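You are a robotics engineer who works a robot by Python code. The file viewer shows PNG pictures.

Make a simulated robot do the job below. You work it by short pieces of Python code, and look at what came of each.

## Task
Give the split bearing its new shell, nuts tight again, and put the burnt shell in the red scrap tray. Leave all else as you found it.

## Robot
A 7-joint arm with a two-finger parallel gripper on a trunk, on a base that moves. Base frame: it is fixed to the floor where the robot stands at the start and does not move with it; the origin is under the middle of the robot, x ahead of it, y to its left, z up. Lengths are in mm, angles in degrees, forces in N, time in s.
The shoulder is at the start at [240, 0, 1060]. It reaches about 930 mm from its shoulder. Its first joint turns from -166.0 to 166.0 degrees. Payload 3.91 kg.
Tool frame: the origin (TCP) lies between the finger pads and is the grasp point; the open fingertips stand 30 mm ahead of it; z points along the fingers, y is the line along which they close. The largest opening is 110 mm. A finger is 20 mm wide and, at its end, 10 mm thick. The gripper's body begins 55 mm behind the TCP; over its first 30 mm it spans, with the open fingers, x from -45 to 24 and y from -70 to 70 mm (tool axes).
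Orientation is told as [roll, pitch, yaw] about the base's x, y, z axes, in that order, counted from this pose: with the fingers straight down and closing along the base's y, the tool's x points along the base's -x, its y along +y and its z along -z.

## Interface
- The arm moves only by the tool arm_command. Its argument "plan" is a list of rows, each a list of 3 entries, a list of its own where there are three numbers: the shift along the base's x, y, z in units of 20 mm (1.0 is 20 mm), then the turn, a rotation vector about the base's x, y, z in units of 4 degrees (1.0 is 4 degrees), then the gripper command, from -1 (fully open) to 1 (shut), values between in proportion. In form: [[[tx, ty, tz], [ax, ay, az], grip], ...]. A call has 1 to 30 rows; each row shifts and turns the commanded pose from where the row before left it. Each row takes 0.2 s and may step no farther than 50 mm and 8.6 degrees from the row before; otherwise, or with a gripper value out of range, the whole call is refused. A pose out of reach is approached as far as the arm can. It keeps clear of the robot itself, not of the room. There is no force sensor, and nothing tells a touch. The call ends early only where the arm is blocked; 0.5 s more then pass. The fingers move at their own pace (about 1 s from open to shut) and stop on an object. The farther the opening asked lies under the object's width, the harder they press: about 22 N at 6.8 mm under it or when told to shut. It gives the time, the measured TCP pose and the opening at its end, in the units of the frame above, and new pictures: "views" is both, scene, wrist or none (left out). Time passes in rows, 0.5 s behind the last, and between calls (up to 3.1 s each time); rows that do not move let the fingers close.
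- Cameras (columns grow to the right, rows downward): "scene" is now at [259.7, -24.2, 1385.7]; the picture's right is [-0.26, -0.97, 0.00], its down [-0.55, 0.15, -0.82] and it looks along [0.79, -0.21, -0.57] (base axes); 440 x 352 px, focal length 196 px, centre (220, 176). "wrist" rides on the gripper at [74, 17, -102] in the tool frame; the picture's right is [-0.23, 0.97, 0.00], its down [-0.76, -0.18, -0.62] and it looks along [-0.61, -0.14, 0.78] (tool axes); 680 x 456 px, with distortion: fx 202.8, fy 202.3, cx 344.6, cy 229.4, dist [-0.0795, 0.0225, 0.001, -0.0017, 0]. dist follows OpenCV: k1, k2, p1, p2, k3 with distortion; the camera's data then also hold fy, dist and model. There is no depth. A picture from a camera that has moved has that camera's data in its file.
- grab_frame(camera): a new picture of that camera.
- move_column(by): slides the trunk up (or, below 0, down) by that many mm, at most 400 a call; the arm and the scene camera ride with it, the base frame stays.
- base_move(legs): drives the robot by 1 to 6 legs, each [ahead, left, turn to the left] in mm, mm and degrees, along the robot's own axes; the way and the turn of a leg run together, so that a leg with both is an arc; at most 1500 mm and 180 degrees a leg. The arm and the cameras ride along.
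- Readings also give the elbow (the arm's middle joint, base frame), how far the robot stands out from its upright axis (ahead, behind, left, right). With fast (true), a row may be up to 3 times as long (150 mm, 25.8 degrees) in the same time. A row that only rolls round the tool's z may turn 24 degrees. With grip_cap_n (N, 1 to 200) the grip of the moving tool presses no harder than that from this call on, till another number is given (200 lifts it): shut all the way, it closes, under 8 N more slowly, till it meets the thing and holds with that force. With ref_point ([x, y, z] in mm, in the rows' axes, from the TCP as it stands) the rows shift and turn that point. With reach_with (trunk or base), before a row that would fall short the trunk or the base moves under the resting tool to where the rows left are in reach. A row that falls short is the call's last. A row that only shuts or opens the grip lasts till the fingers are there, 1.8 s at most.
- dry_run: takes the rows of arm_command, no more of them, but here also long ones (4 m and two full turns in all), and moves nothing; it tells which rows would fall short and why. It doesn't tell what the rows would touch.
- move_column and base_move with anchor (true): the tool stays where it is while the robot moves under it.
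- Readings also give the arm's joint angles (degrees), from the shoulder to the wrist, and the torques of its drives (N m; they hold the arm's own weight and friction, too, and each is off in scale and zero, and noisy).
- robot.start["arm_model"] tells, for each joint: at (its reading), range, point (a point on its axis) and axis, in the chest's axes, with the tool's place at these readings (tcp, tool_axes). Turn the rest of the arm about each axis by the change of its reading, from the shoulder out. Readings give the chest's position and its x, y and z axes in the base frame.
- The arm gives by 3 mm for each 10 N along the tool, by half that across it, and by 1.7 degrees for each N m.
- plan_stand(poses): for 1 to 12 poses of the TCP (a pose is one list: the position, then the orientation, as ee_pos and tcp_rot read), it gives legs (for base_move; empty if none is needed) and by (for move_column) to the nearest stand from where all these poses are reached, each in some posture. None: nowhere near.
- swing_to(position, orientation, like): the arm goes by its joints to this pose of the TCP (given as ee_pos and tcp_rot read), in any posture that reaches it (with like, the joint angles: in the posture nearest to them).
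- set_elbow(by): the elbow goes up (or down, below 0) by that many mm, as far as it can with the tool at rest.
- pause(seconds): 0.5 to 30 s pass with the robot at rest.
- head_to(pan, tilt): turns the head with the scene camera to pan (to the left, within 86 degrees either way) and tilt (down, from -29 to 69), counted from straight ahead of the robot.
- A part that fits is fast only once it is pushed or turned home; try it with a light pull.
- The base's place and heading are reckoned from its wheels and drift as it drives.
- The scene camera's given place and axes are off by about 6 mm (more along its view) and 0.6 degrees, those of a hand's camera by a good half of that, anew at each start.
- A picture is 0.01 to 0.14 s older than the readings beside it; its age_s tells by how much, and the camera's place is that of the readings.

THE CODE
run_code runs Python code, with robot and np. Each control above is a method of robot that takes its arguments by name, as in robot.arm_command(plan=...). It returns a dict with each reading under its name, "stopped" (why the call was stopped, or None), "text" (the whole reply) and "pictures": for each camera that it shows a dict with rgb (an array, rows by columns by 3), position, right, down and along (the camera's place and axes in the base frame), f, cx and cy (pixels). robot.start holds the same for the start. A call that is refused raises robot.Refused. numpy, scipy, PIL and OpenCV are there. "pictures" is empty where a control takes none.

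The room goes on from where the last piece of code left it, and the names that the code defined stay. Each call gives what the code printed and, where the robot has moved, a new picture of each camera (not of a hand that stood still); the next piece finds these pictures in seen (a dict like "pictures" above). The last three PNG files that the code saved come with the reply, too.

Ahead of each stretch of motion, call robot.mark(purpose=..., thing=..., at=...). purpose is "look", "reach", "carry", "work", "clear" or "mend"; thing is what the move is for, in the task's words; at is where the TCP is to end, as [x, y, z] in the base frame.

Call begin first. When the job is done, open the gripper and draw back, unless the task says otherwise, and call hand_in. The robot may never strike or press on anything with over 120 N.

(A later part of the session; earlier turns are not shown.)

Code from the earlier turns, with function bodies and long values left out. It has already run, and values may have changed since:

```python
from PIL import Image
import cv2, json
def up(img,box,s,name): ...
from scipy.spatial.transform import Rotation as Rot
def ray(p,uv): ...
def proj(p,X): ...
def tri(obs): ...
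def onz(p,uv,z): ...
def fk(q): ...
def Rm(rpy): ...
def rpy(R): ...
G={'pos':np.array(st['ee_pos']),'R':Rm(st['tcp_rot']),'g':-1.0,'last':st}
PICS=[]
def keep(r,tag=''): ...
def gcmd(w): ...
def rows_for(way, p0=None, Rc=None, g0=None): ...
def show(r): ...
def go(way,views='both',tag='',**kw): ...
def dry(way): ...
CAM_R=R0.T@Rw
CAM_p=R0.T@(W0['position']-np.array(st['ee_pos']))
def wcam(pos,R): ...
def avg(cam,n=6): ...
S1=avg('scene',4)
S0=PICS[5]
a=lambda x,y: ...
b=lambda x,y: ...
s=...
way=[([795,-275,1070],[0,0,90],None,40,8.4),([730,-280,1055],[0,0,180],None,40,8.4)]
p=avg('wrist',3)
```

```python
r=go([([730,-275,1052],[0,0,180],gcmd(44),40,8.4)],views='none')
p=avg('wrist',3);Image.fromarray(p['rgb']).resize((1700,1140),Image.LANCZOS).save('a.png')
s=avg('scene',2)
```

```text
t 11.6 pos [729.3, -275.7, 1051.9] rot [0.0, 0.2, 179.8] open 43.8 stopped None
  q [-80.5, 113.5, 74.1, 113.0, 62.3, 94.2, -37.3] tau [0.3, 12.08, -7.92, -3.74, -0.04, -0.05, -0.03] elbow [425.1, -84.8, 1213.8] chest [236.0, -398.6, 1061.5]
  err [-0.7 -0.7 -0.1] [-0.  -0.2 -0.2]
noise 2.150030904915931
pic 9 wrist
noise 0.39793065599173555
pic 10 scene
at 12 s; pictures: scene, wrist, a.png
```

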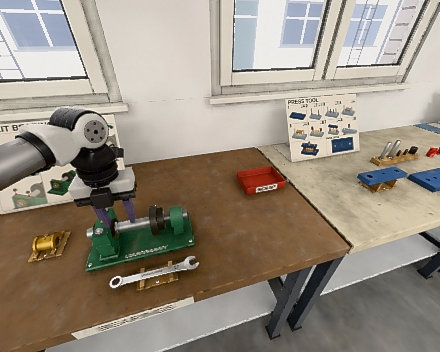

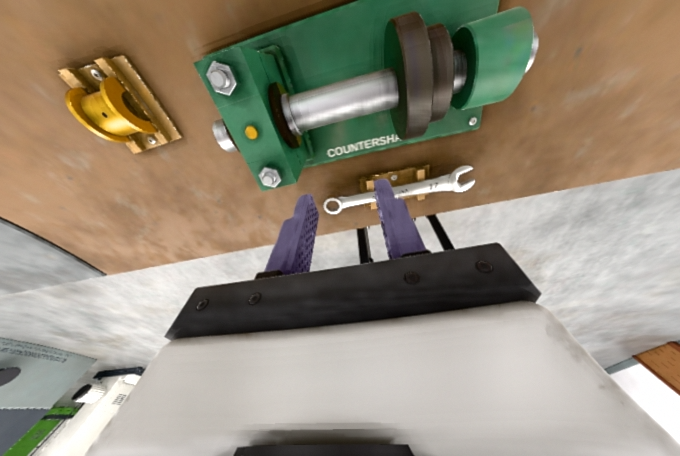

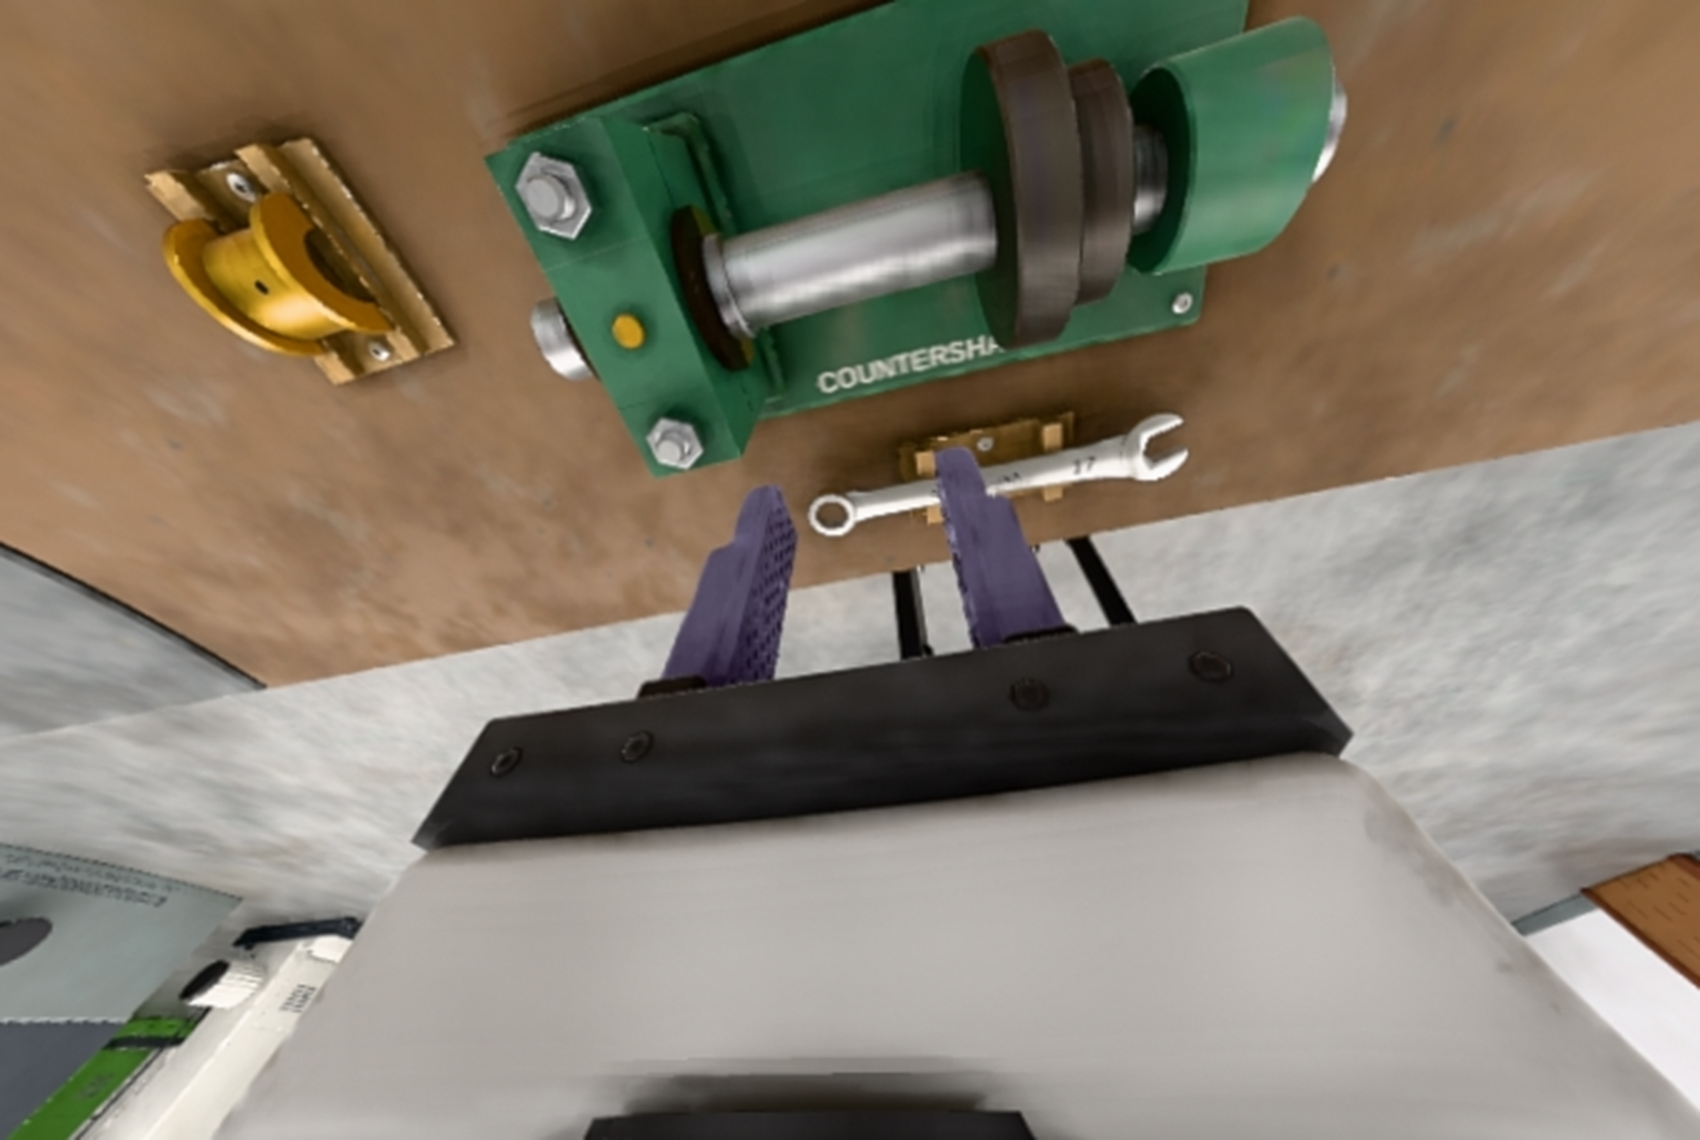

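```python
way=[([655,-328,985],[0,0,270],gcmd(40),40,8.4)]
dry(way)
r=go(way,views='none')
p=avg('wrist',3);Image.fromarray(p['rgb']).resize((1700,1140),Image.LANCZOS).save('a.png')
s=avg('scene',2)
```

```text
11 every row is in reach
t 14.2 pos [652.5, -328.8, 985.2] rot [0.4, 0.1, -90.1] open 39.9 stopped None
  q [-84.5, 107.9, 73.8, 133.6, 66.3, 88.7, -142.0] tau [-0.02, 10.06, -6.9, -3.54, 0.02, -0.04, -0.02] elbow [404.2, -65.5, 1179.5] chest [235.5, -397.8, 1063.7]
  err [-2.5 -0.8  0.2] [ 0.1 -0.4 -0.1]
noise 4.791144054806865
pic 11 wrist
noise 0.3992004562672176
pic 12 scene
at 14 s; pictures: scene, wrist, a.png
```

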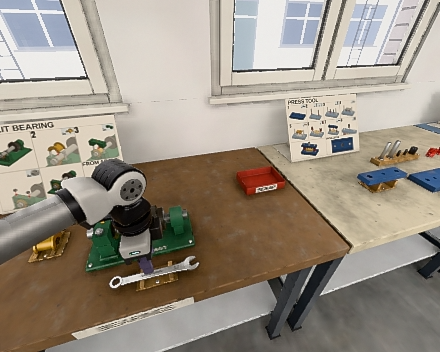

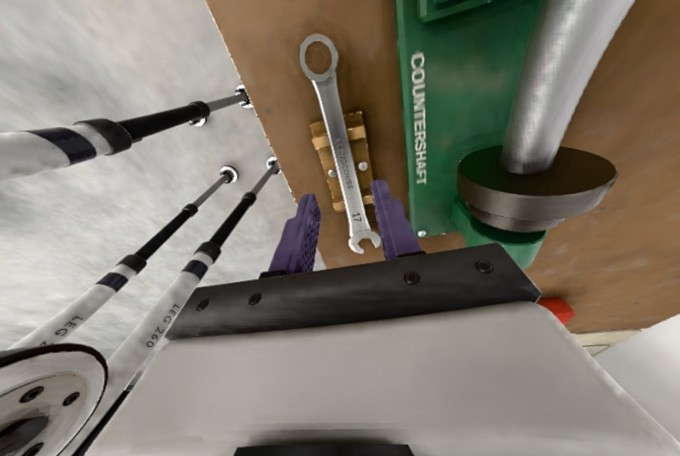

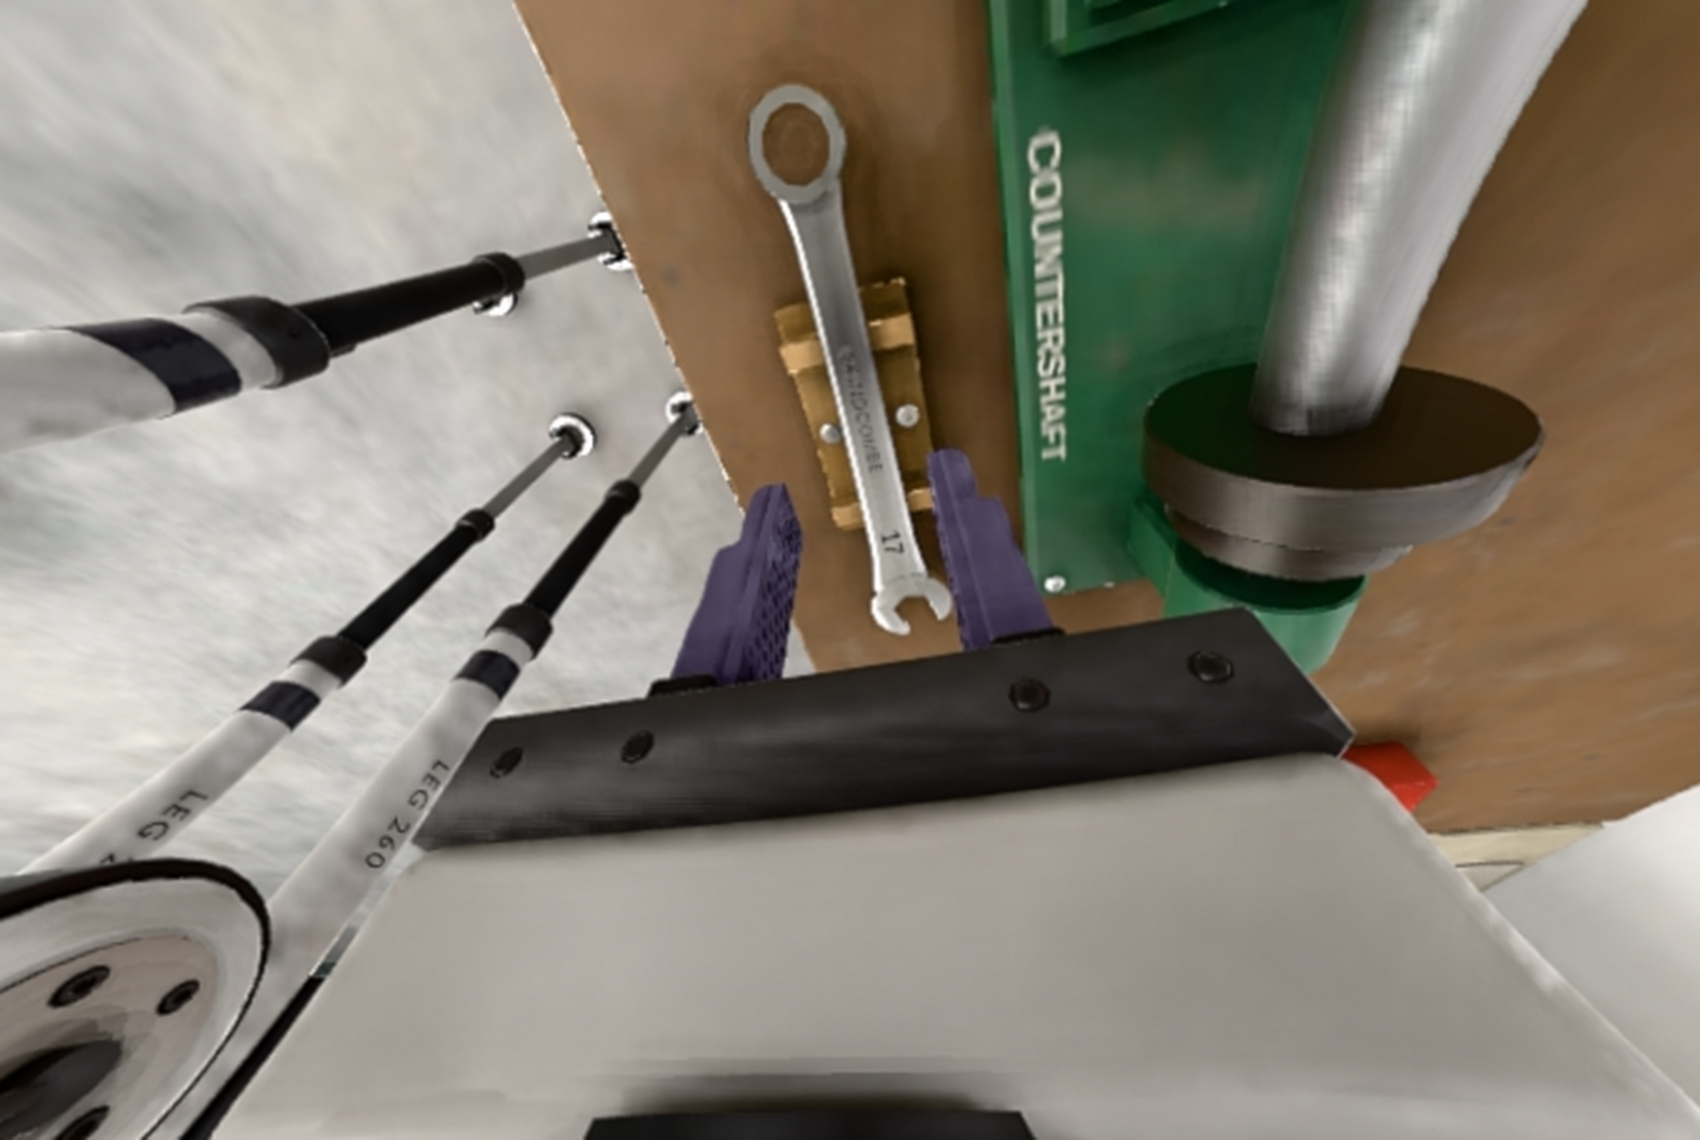

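```python
from PIL import ImageDraw
def patch(p,c,h=14,s=14,marks=(),gain=None):
    img=p['rgb'] if isinstance(p,dict) else p
    x0=int(round(c[0]))-h;y0=int(round(c[1]))-h
    im=Image.fromarray(img).crop((x0,y0,x0+2*h,y0+2*h)).resize((2*h*s,2*h*s),Image.BICUBIC)
    if gain: im=Image.fromarray((255*(np.array(im)/255.)**gain).astype(np.uint8))
    d=ImageDraw.Draw(im);stp=5 if h<=30 else 10
    for x in range(x0,x0+2*h):
        if x%stp==0: d.line([((x-x0)*s,0),((x-x0)*s,8)],fill='yellow');d.text(((x-x0)*s+2,8),str(x),fill='yellow')
    for y in range(y0,y0+2*h):
        if y%stp==0: d.line([(0,(y-y0)*s),(8,(y-y0)*s)],fill='yellow');d.text((10,(y-y0)*s-5),str(y),fill='yellow')
    for m in marks:
        m=np.atleast_2d(m);q=[((u-x0)*s,(v-y0)*s) for u,v in m]
        if len(q)==1:
            x,y=q[0];d.line([(x-5,y),(x+5,y)],fill='red');d.line([(x,y-5),(x,y+5)],fill='red')
        else: d.line(q,fill='red',width=1)
    return im
def sheet(ims,cols,name):
    w=max(i.width for i in ims);h=max(i.height for i in ims);S=Image.new('RGB',(cols*(w+4),((len(ims)+cols-1)//cols)*(h+4)))
    for k,i in enumerate(ims):S.paste(i,((k%cols)*(w+4),(k//cols)*(h+4)))
    S.save(name)
OBS={8:{'sF':(1000,538),'sB':(836,567),'oil':(914,545),'ring':(1136,366),'rsB':(1099,161)},
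9:{'sF':(668,450),'sB':(543,196),'oil':(627,330),'ring':(832,514),'rsB':(985,443),'FR':(1182,302),'ssF':(378,350),'ssB':(238,185)},
11:{'ring':(796,144),'rsB':(907,415),'rsF':(830,433),'FR':(1054,583)}}
OBS={k:{n:np.array(v)/2.5 for n,v in o.items()} for k,o in OBS.items()}
ims=[patch(PICS[k],v,h=(15 if not(k==11 and n=='ring') else 30),s=(14 if not(k==11 and n=='ring') else 7),marks=[v]) for k,o in OBS.items() for n,v in o.items()]
sheet(ims[:9],3,'a.png');sheet(ims[9:],3,'b.png')
for k in (8,9,11):
    p=PICS[k];R=Rm(p['rot']);print(k,p['ee'],p['rot'],R.T@(p['position']-p['ee']),(R.T@np.c_[p['right'],p['down'],p['along']]).T.ravel())
print(CAM_p,CAM_R.T.ravel())
```

```text
8 [ 794.6 -275.  1069.2] [-0.2 -0.4 90.3] [  72.7    17.23 -102.07] [-0.23  0.97 -0.   -0.76 -0.18 -0.62 -0.61 -0.14  0.78]
9 [ 729.3 -275.7 1051.9] [  0.    0.2 179.8] [  73.62   17.94 -101.44] [-0.23  0.97  0.   -0.76 -0.18 -0.62 -0.61 -0.14  0.78]
11 [ 652.5 -328.8  985.2] [  0.4   0.1 -90.1] [  73.8    16.68 -100.76] [-0.23  0.97  0.   -0.76 -0.17 -0.62 -0.61 -0.14  0.78]
[  74.5   15.5 -100.6] [-0.23  0.97  0.   -0.76 -0.18 -0.63 -0.61 -0.14  0.78]
at 14 s; pictures: a.png, b.png
```

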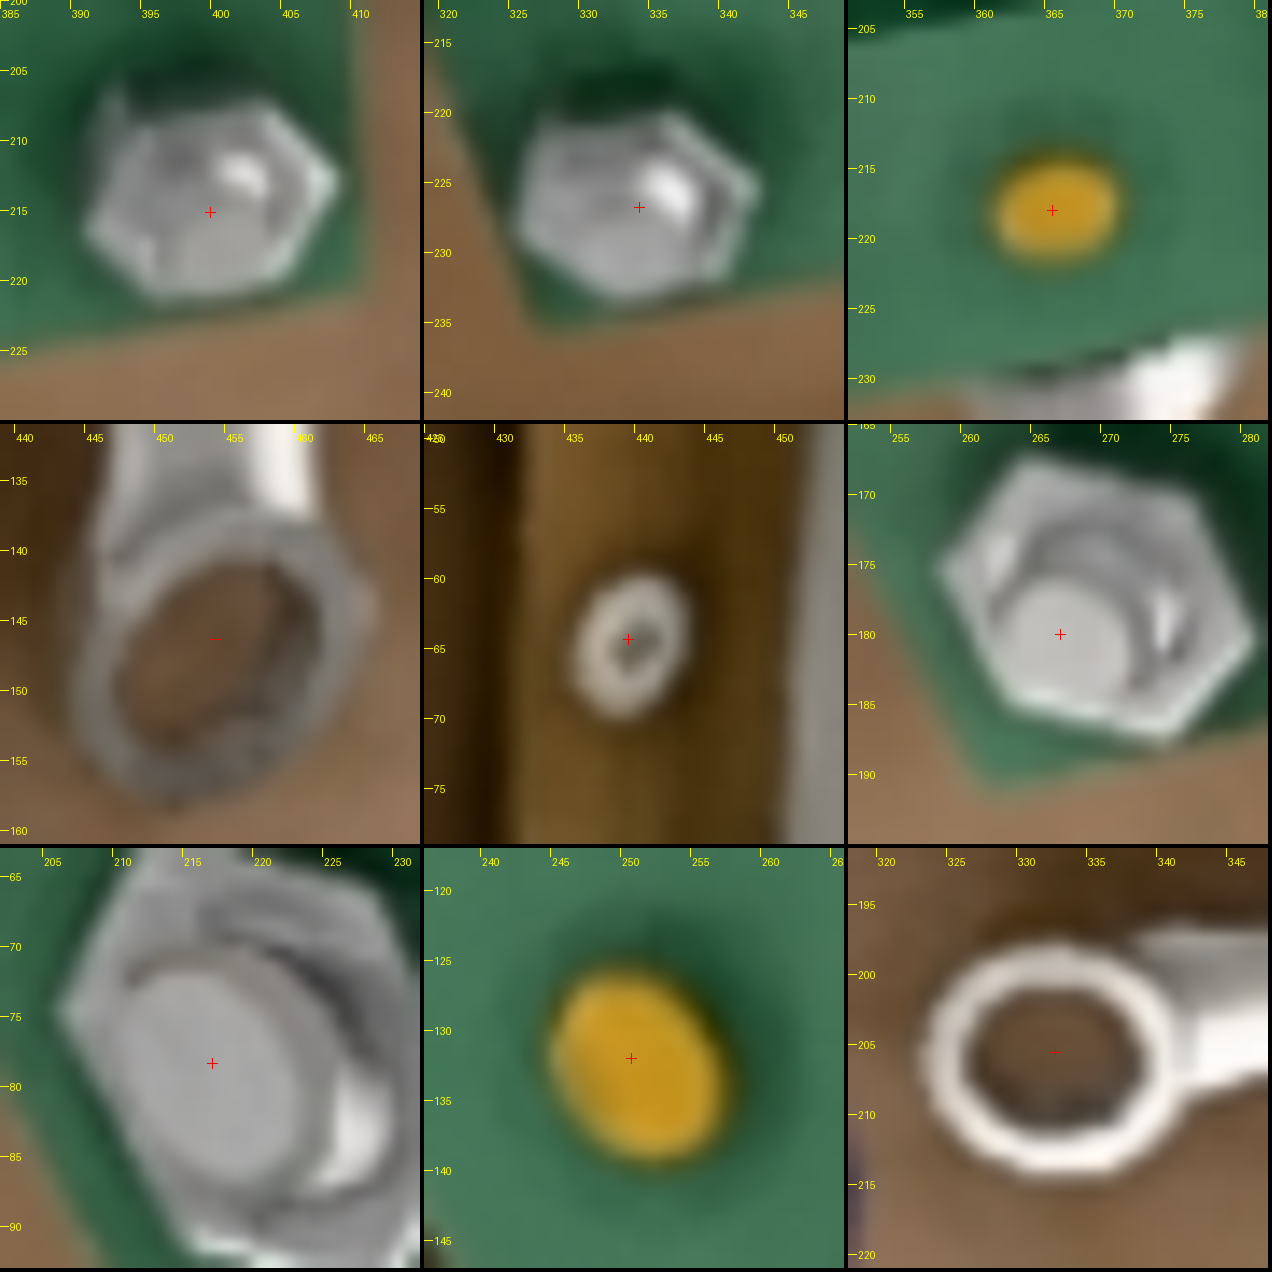

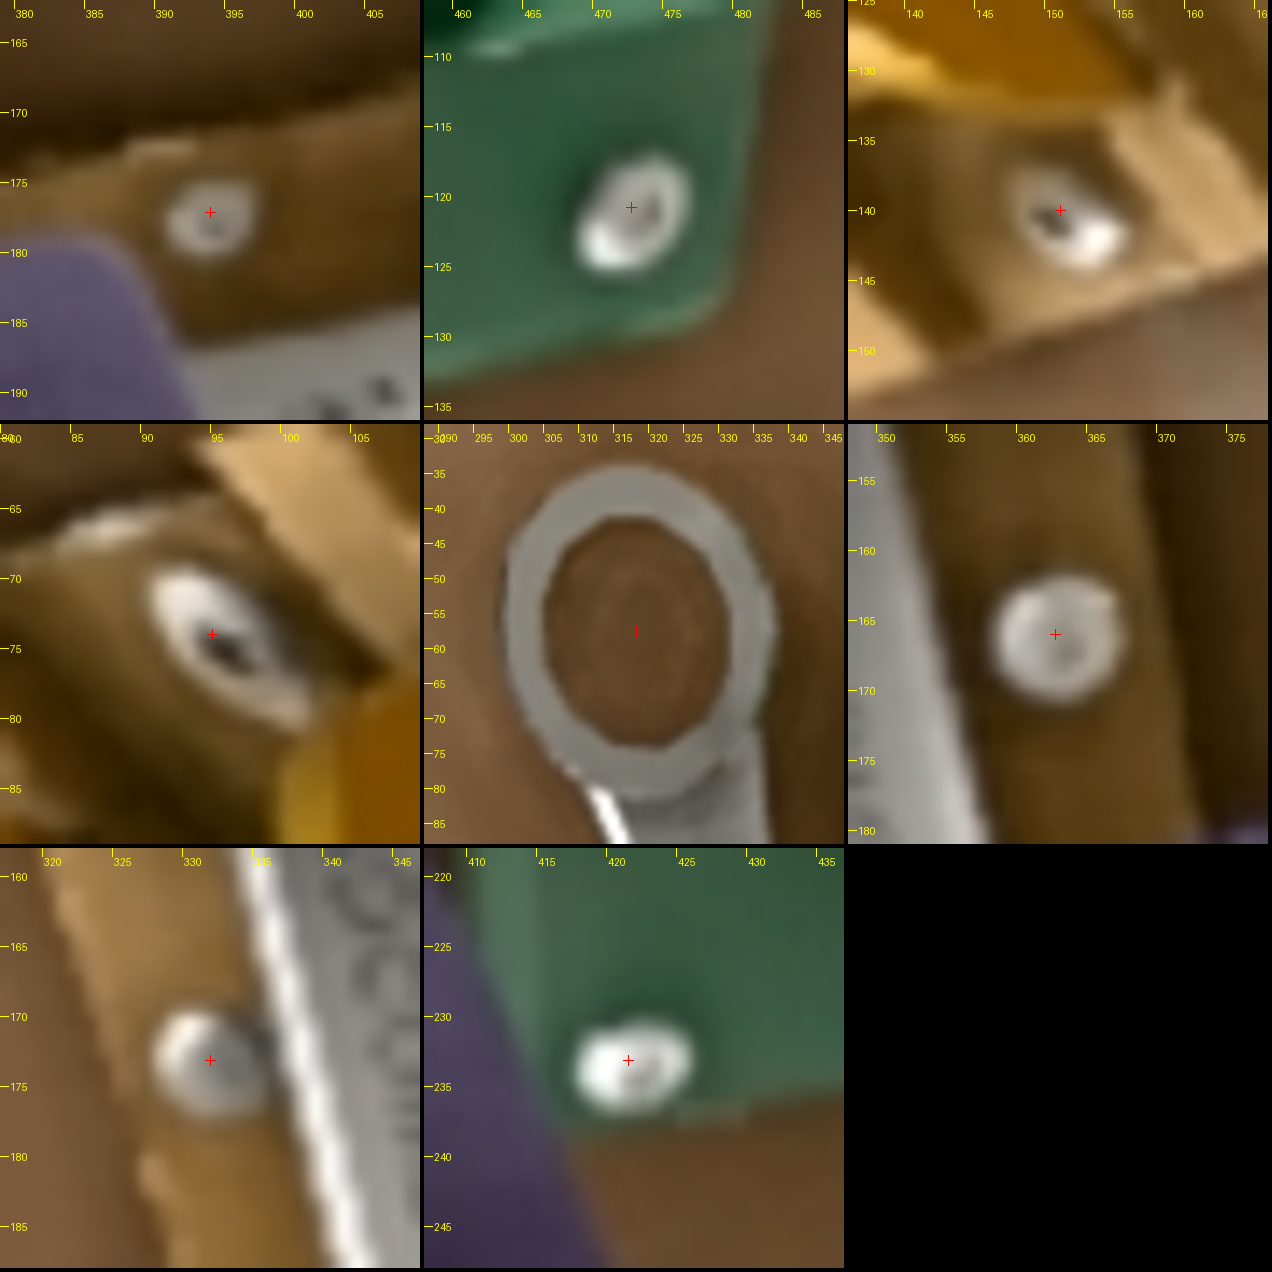

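```python
from scipy.optimize import least_squares
np.set_printoptions(precision=3,suppress=True,linewidth=170)
for k in (1,3,4,8,9,11):
    p=PICS[k];R=Rm(p['rot']);M=R.T@np.c_[p['right'],p['down'],p['along']];print(k,R.T@(p['position']-p['ee']),np.degrees(Rot.from_matrix(M@CAM_R.T).as_rotvec()))
OBS={8:{'nF':(400.1,214.6),'nB':(334.3,226.8),'sF':(400.1,217.9),'sB':(334.1,229.9),'oil':(365.8,218.2),'ring':(454.8,148.1),'rsB':(439.9,65.0)},
9:{'nF':(269.85,177.8),'sF':(267.7,180.8),'sB':(216.8,79.3),'oil':(251.2,133.0),'ring':(332.6,206.3),'rsB':(394.1,177.5),'FR':(473,121.2)},
11:{'ring':(318.5,58.3),'rsB':(363.1,166.4),'FR':(421.9,233.5)}}
names=sorted({n for o in OBS.values() for n in o if sum(n in q for q in OBS.values())>1})
for n in names: print(n,*tri([(PICS[k],o[n]) for k,o in OBS.items() if n in o]))
T=wcam([0,0,0],np.eye(3))
def fingerlines(cam,w):
    L=[]
    for s in(-1,1):
        y=s*w/2;L.append(proj(cam,[[10,y,-30],[10,y,30],[-10,y,30],[-10,y,-30]]));L.append(proj(cam,[[10,y,30],[10,y+s*10,30],[10,y+s*10,0]]))
    return L
T['position']=np.array([73.7,17,-101.5])
sheet([patch(PICS[8],(262,225),30,10,fingerlines(T,110),0.7),patch(PICS[8],(438,192),30,10,fingerlines(T,110),0.7),patch(PICS[9],(302,215),30,10,fingerlines(T,43.9),.7),patch(PICS[9],(390,200),30,10,fingerlines(T,43.9),.7),patch(PICS[9],(222,78),22,13)],3,'a.png')
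```

```text
1 [  74.5   15.5 -100.6] [-0.  0. -0.]
3 [  74.246   18.495 -100.019] [ 0.097  0.153 -0.006]
4 [  74.246   18.495 -100.019] [ 0.097  0.153 -0.006]
8 [  72.699   17.228 -102.071] [-0.162  0.262 -0.057]
9 [  73.618   17.944 -101.444] [-0.068  0.064  0.024]
11 [  73.804   16.675 -100.757] [ 0.075  0.057 -0.127]
FR [ 727.25  -433.104  893.545] [0.078 0.078]
nF [ 746.52  -213.475  989.467] [0.325 0.325]
oil [ 783.975 -213.988  985.671] [0.216 0.216]
ring [ 653.651 -240.635  902.144] [0.665 0.641 0.277]
rsB [ 670.282 -334.637  885.189] [0.454 0.533 0.224]
sB [ 821.088 -212.174  994.26 ] [0.465 0.465]
sF [ 747.76  -214.932  997.743] [0.19 0.19]
at 14 s; pictures: a.png
```

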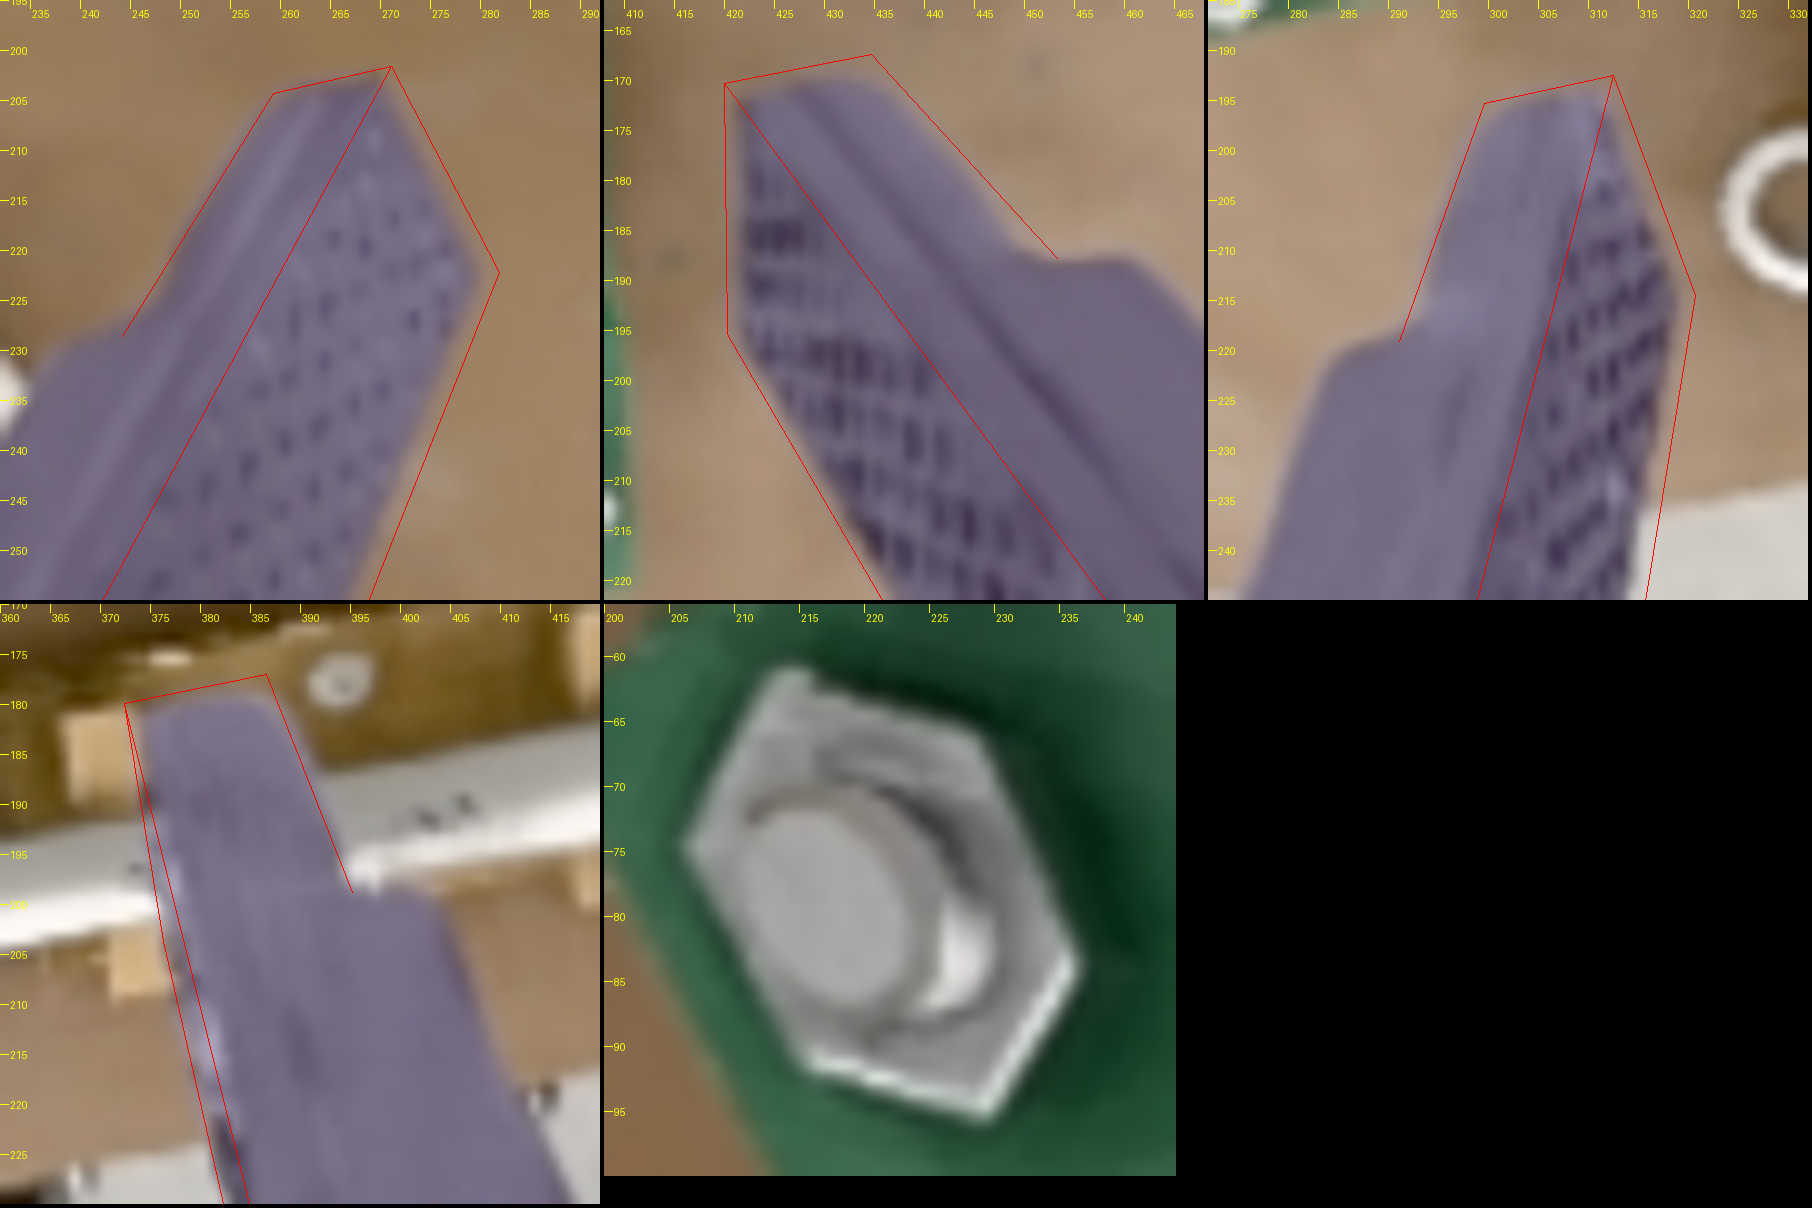

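```python
def ortho(p,c,z,h=20,s=12,hy=None,marks=(),grid=5,gain=None,raw=False):
    # top-down: picture up = +x, picture left = +y
    hy=hy or h
    xs=c[0]+h-(np.arange(int(2*h*s))+.5)/s; ys=c[1]+hy-(np.arange(int(2*hy*s))+.5)/s
    X,Y=np.meshgrid(xs,ys,indexing='ij');uv=proj(p,np.c_[X.ravel(),Y.ravel(),np.full(X.size,z)])-0.5
    out=cv2.remap(p['rgb'],uv[:,0].reshape(X.shape).astype(np.float32),uv[:,1].reshape(X.shape).astype(np.float32),cv2.INTER_CUBIC)
    if raw:return out
    if gain: out=(255*(out/255.)**gain).astype(np.uint8)
    im=Image.fromarray(out);d=ImageDraw.Draw(im)
    f=lambda x,y:((c[1]+hy-y)*s,(c[0]+h-x)*s)
    for x in range(int(c[0]-h)+1,int(c[0]+h)+1):
        if x%grid==0: v=f(x,0)[1];d.line([(0,v),(8,v)],fill='yellow');d.text((10,v-5),str(x),fill='yellow')
    for y in range(int(c[1]-hy),int(c[1]+hy)+1):
        if y%grid==0: u=f(0,y)[0];d.line([(u,0),(u,8)],fill='yellow');d.text((u-10,10),str(y),fill='yellow')
    for m in marks:
        m=np.atleast_2d(m);q=[f(a[0],a[1]) for a in m]
        if len(q)==1:
            x,y=q[0];d.line([(x-5,y),(x+5,y)],fill='red');d.line([(x,y-5),(x,y+5)],fill='red')
        else:d.line(q,fill='red')
    return im
sheet([ortho(PICS[k],(700,-320),894,110,2.5,150,grid=20) for k in(8,9,11)]+[ortho(PICS[7],(700,-320),902,110,2.5,150,grid=20)],2,'a.png')
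sheet([ortho(PICS[k],c,990,16,13) for k in (8,9) for c in((746.5,-213.5),(821,-213))]+[ortho(PICS[11],(654,-241),902,18,12),ortho(PICS[11],(654,-426),902,22,10)],3,'b.png')
```

```text
at 14 s; pictures: a.png, b.png
```

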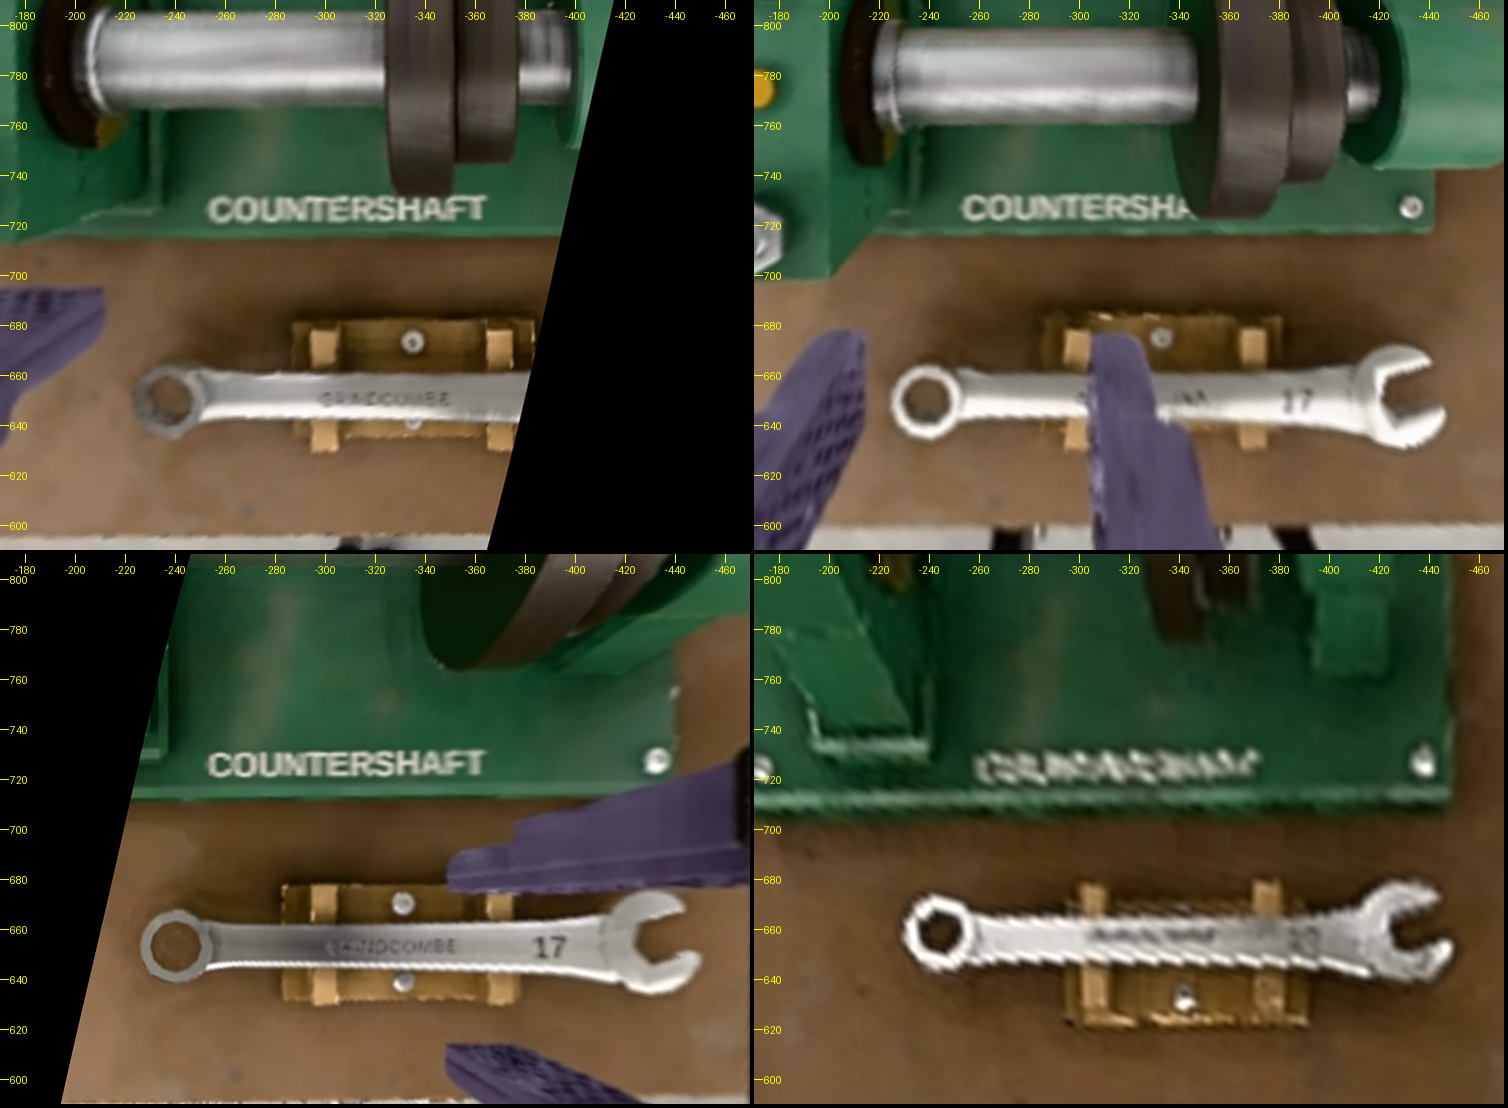

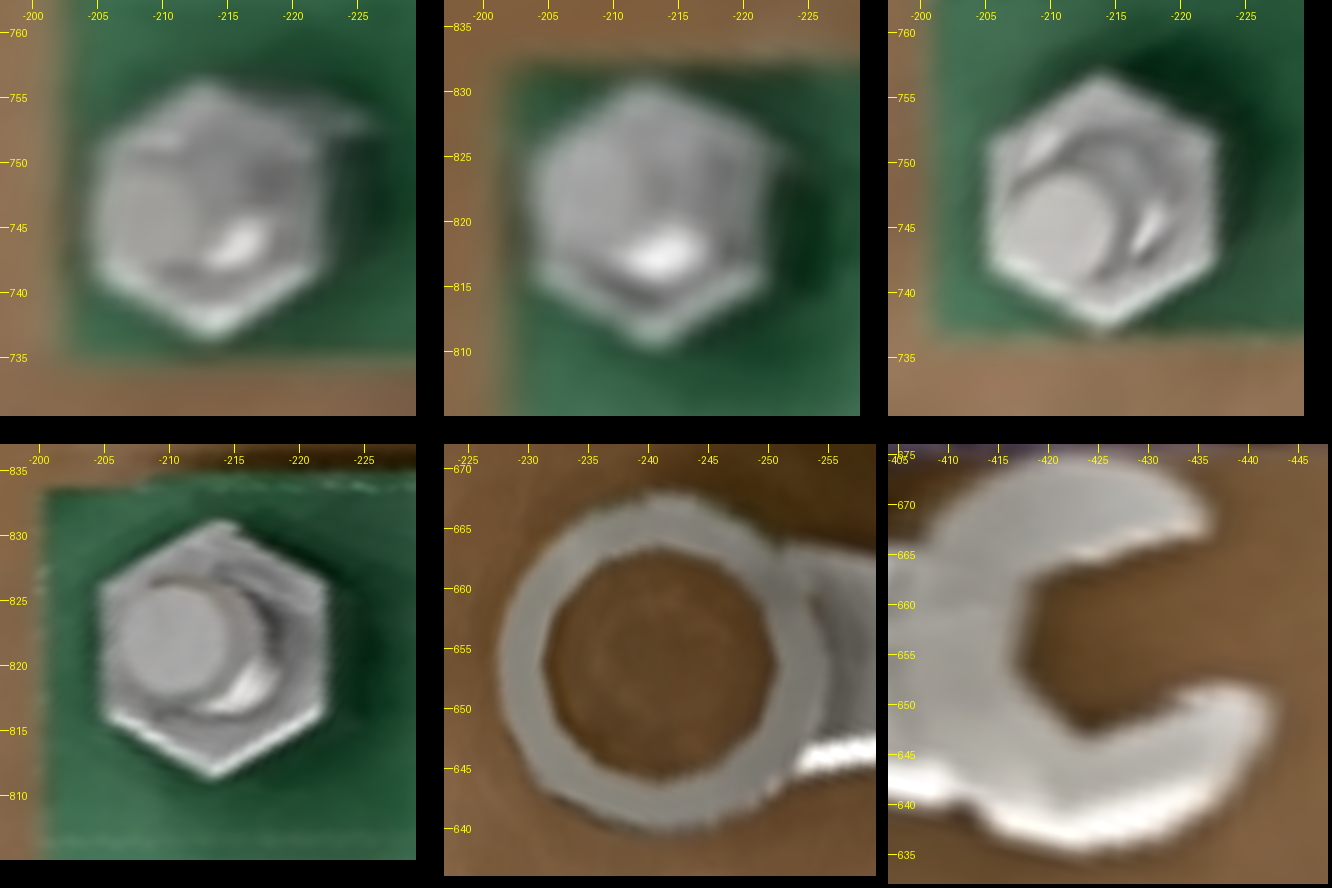

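```python
print(proj(T,[[x,0,22] for x in (70,80,90,100,105,110)]))
G['pos']=np.array(G['last']['ee_pos'])*0.5+G['pos']*0.5
way=[(None,[0,0,180],None,40,23),(None,[0,0,135],None,40,23),([654,-346,950],[0,0,90],gcmd(36),20,8.4)]
r=go(way,views='none')
p=avg('wrist',3);Image.fromarray(p['rgb']).resize((1700,1140),Image.LANCZOS).save('a.png')
```

```text
[[314.3    91.826]
 [308.024  69.231]
 [301.015  44.043]
 [293.003  15.249]
 [288.461  -1.11 ]
 [283.409 -19.37 ]]
t 17.1 pos [654.2, -346.5, 949.9] rot [0.0, -0.2, 89.7] open 36.0 stopped None
  q [-78.1, 94.3, 74.3, 135.8, 75.7, 97.9, 30.5] tau [0.12, 10.96, -6.98, -1.71, 0.14, -0.09, -0.1] elbow [445.8, -57.7, 1097.8] chest [235.9, -397.9, 1061.8]
  err [ 0.2 -0.5 -0.1] [ 0.2   -0.001 -0.3  ]
noise 5.153047722824519
pic 13 wrist
at 17 s; pictures: scene, wrist, a.png
```

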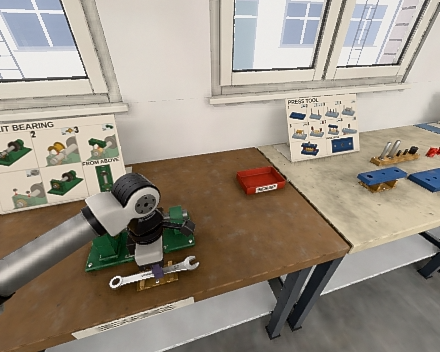

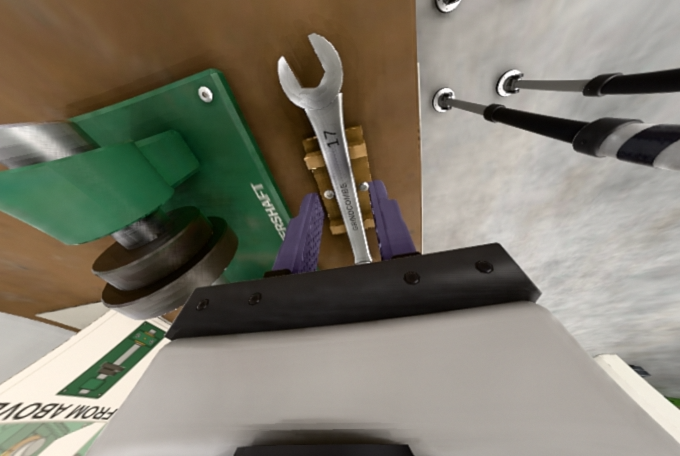

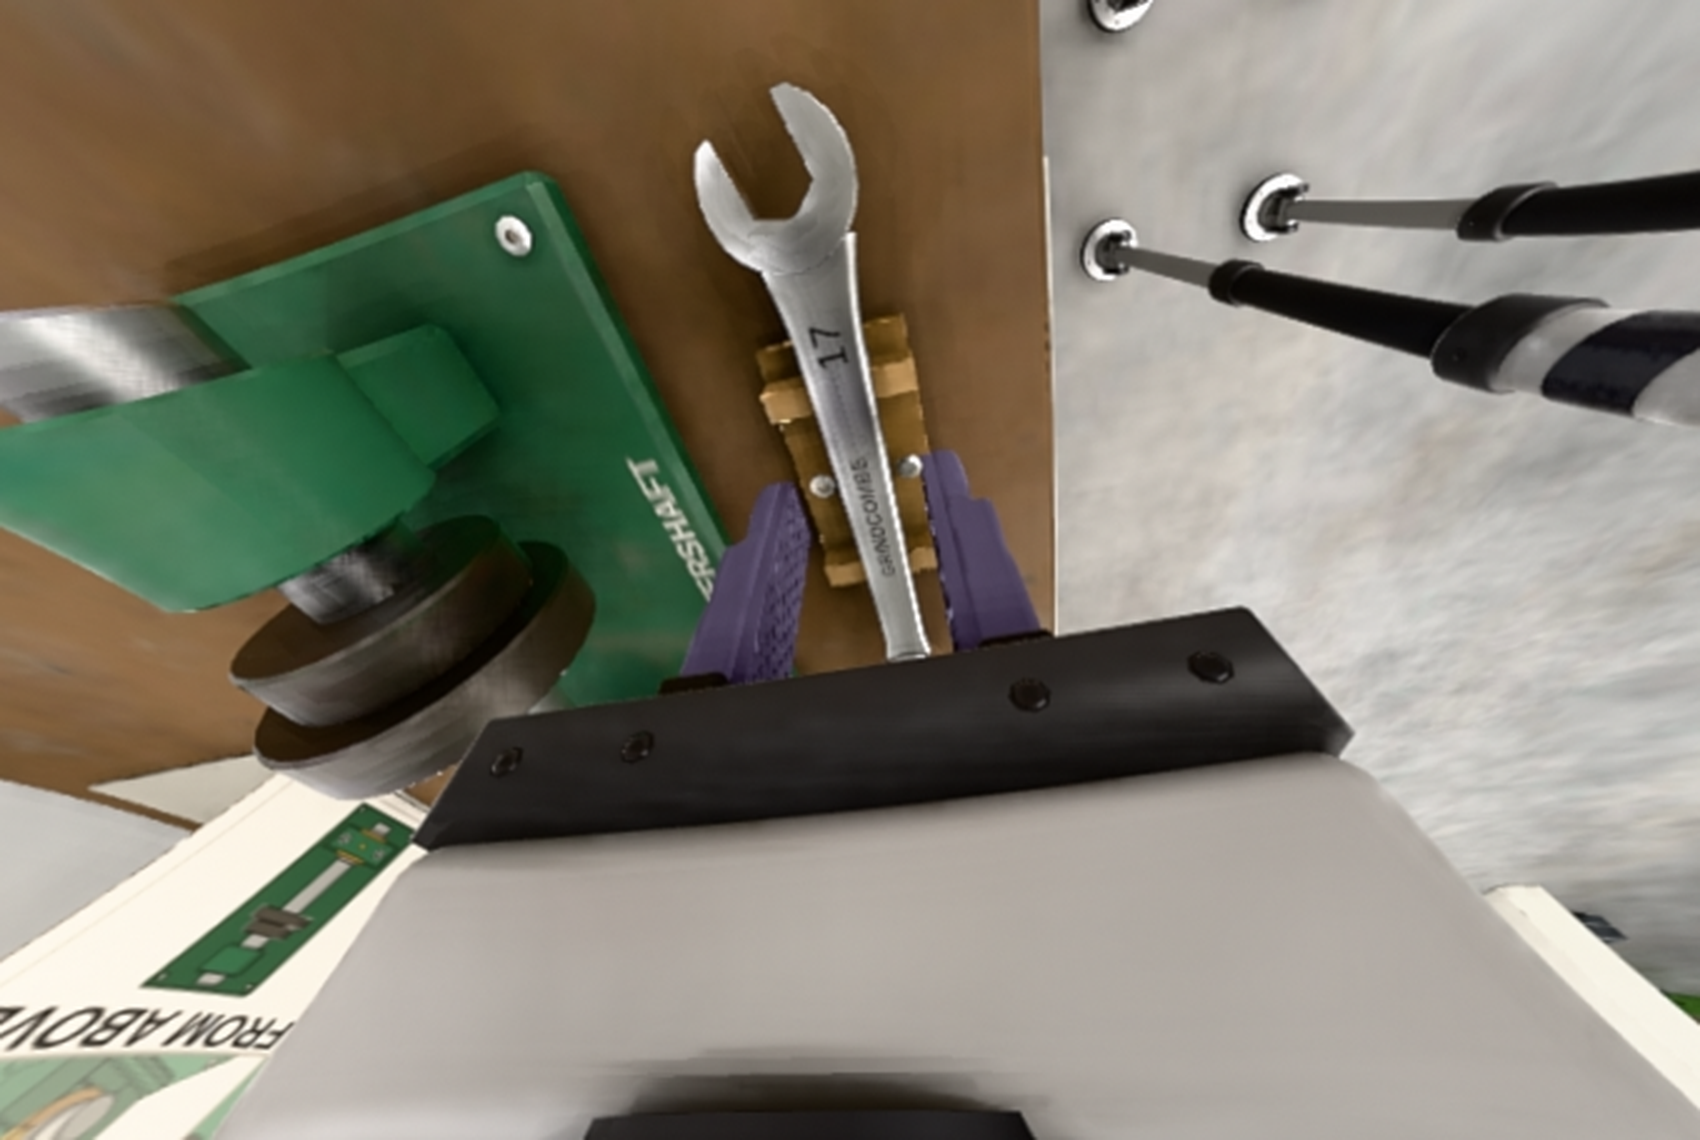

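```python
def gray(a): return cv2.cvtColor(a,cv2.COLOR_RGB2GRAY).astype(np.float32)
def match(pa,pb,X,h=8,hy=None,s=4,srch=4,sig=2.0):
    hy=hy or h
    A=cv2.GaussianBlur(gray(ortho(pa,X,X[2],h,s,hy,raw=True)),(0,0),sig);B=cv2.GaussianBlur(gray(ortho(pb,X,X[2],h+srch,s,hy+srch,raw=True)),(0,0),sig)
    c=cv2.matchTemplate(B,A,cv2.TM_CCOEFF_NORMED);i,j=np.unravel_index(c.argmax(),c.shape)
    if not(0<i<c.shape[0]-1 and 0<j<c.shape[1]-1):return None,0
    di=(c[i-1,j]-c[i+1,j])/2/(c[i-1,j]-2*c[i,j]+c[i+1,j]);dj=(c[i,j-1]-c[i,j+1])/2/(c[i,j-1]-2*c[i,j]+c[i,j+1])
    return np.array([X[0]-((i+di)/s-srch),X[1]-((j+dj)/s-srch),X[2]]),c.max()
OBS[13]={}
feats={'t1':([727,-262,893],11,(8,9),7,10),'t2':([727,-290,893],11,(8,9),7,10),'t3':([727,-318,893],11,(8,9),7,10),'t4':([727,-352,893],11,(8,13),7,10),'t5':([727,-332,893],11,(8,9,13),6,7),
'FR':([727.2,-433.1,893.5],13,(9,11),5,5),'rsB':([670.3,-334.6,885.2],11,(8,9,13),5,5),'rsF':([638.6,-334.6,885.2],11,(13,),4,4),'s17':([654,-386,900],13,(9,11),4,7),'sG':([654,-335,900],11,(8,13),3.5,12)}
for n,(X,ref,oth,h,hy) in feats.items():
    OBS[ref][n]=proj(PICS[ref],X)[0]
    for k in oth:
        Y,c=match(PICS[ref],PICS[k],np.array(X,float),h,hy)
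        print(n,k,None if Y is None else Y-X,round(float(c),2))
        if c>0.7:OBS[k][n]=proj(PICS[k],Y)[0]
        else: OBS[k].pop(n,None)
OBS[9]['nB']=(221.6,79.0)
def corr(p,he,dp=np.zeros(6)):
    # he: camera shift (camera axes, mm) and turn (deg); dp: per view noise in base axes
    M=np.c_[p['right'],p['down'],p['along']];U,_,V=np.linalg.svd(M);M=U@V
    q=dict(p);q['position']=p['position']+M@he[:3]+dp[:3];M=Rot.from_rotvec(np.radians(dp[3:])).as_matrix()@M@Rot.from_rotvec(np.radians(he[3:6])).as_matrix()
    q['right'],q['down'],q['along']=M.T;return q
def BA(OBS,sp=0.4,sr=0.08,extra=None):
    names=sorted({n for o in OBS.values() for n in o if sum(n in q for q in OBS.values())>1});ks=list(OBS)
    X0=np.array([tri([(PICS[k],o[n]) for k,o in OBS.items() if n in o])[0] for n in names])
    def f(x,det=False):
        he=x[:6];D=x[6:6+6*len(ks)].reshape(-1,6);X=dict(zip(names,x[6+6*len(ks):].reshape(-1,3)));res=[he[:3]/2.5,he[3:]/0.35,(D[:,:3]/sp).ravel(),(D[:,3:]/sr).ravel()];dd={}
        for k,d in zip(ks,D):
            c=corr(PICS[k],he,d);ns=[n for n in OBS[k] if n in X]
            e=proj(c,[X[n] for n in ns])-np.array([OBS[k][n] for n in ns]);res.append(e.ravel()/0.3);dd[k]=dict(zip(ns,e))
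        if extra:res.append(extra(X,he))
        return (he,dict(zip(ks,D)),X,dd) if det else np.concatenate(res)
    s=least_squares(f,np.r_[np.zeros(6+6*len(ks)),X0.ravel()],loss='soft_l1');he,D,X,dd=f(s.x,True)
    sd=np.sqrt(np.diag(np.linalg.inv(s.jac.T@s.jac)));print('cost',s.cost,'he',he,'sd',sd[:6])
    for k in ks:print(k,D[k],'rms',np.sqrt(np.mean(np.array(list(dd[k].values()))**2)).round(2))
    for i,n in enumerate(names):print(n,X[n],sd[6+6*len(ks)+3*i:][:3])
    return he,D,X
ex=lambda X,he:np.array([X['nF'][2]-X['nB'][2],X['sF'][2]-X['sB'][2],*(X['nF']-X['sF'])[:2],*(X['nB']-X['sB'])[:2],*((X['nF']+X['nB'])/2-X['oil'])[:2],X['t1'][2]-X['t4'][2],X['t2'][2]-X['t4'][2],X['t3'][2]-X['t5'][2],X['t4'][2]-X['t5'][2],X['rsB'][2]-X['rsF'][2]])/0.15
HE,DP,PX=BA(OBS,extra=ex)
```

```text
t1 8 [ 0.034 -0.003  0.   ] 0.97
t1 9 [ 0.619 -0.181  0.   ] 0.98
t2 8 [-0.055 -0.042  0.   ] 0.99
t2 9 [ 0.54  -0.254  0.   ] 0.98
t3 8 [-0.045  0.053  0.   ] 0.97
t3 9 [ 0.444 -0.013  0.   ] 0.97
t4 8 [-0.283 -0.002  0.   ] 0.96
t4 13 [ 1.532 -0.307  0.   ] 0.98
t5 8 [-0.336 -0.032  0.   ] 0.94
t5 9 [ 0.23  -0.153  0.   ] 0.98
t5 13 [ 1.377 -0.238  0.   ] 0.98
FR 9 [-2.608  0.546  0.   ] 0.85
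FR 11 [-2.485  0.722  0.   ] 0.87
rsB 8 [-0.087 -0.165  0.   ] 0.87
rsB 9 [0.459 0.412 0.   ] 0.89
rsB 13 [ 2.049 -0.485  0.   ] 0.67
rsF 13 None 0.0
s17 9 [-1.741  0.582  0.   ] 0.36
s17 11 [-1.13  -0.018  0.   ] 0.86
sG 8 [0.551 0.412 0.   ] 0.45
sG 13 [1.197 0.411 0.   ] 0.89
Traceback (most recent call last):
  File "code18", line 42, in <module>
    HE,DP,PX=BA(OBS,extra=ex)
             ~~^^^^^^^^^^^^^^
  File "code18", line 36, in BA
    s=least_squares(f,np.r_[np.zeros(6+6*len(ks)),X0.ravel()],loss='soft_l1');he,D,X,dd=f(s.x,True)
  File "code18", line 34, in f
    if extra:res.append(extra(X,he))
                        ~~~~~^^^^^^
  File "code18", line 41, in <lambda>
    ex=lambda X,he:np.array([X['nF'][2]-X['nB'][2],X['sF'][2]-X['sB'][2],*(X['nF']-X['sF'])[:2],*(X['nB']-X['sB'])[:2],*((X['nF']+X['nB'])/2-X['oil'])[:2],X['t1'][2]-X['t4'][2],X['t2'][2]-X['t4'][2],X['t3'][2]-X['t5'][2],X['t4'][2]-X['t5'][2],X['rsB'][2]-X['rsF'][2]])/0.15
                                                                                                                                                                                                                                                               ~^^^^^^^
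KeyError: 'rsF'
at 17 s; pictures: none, as the robot has not moved
```

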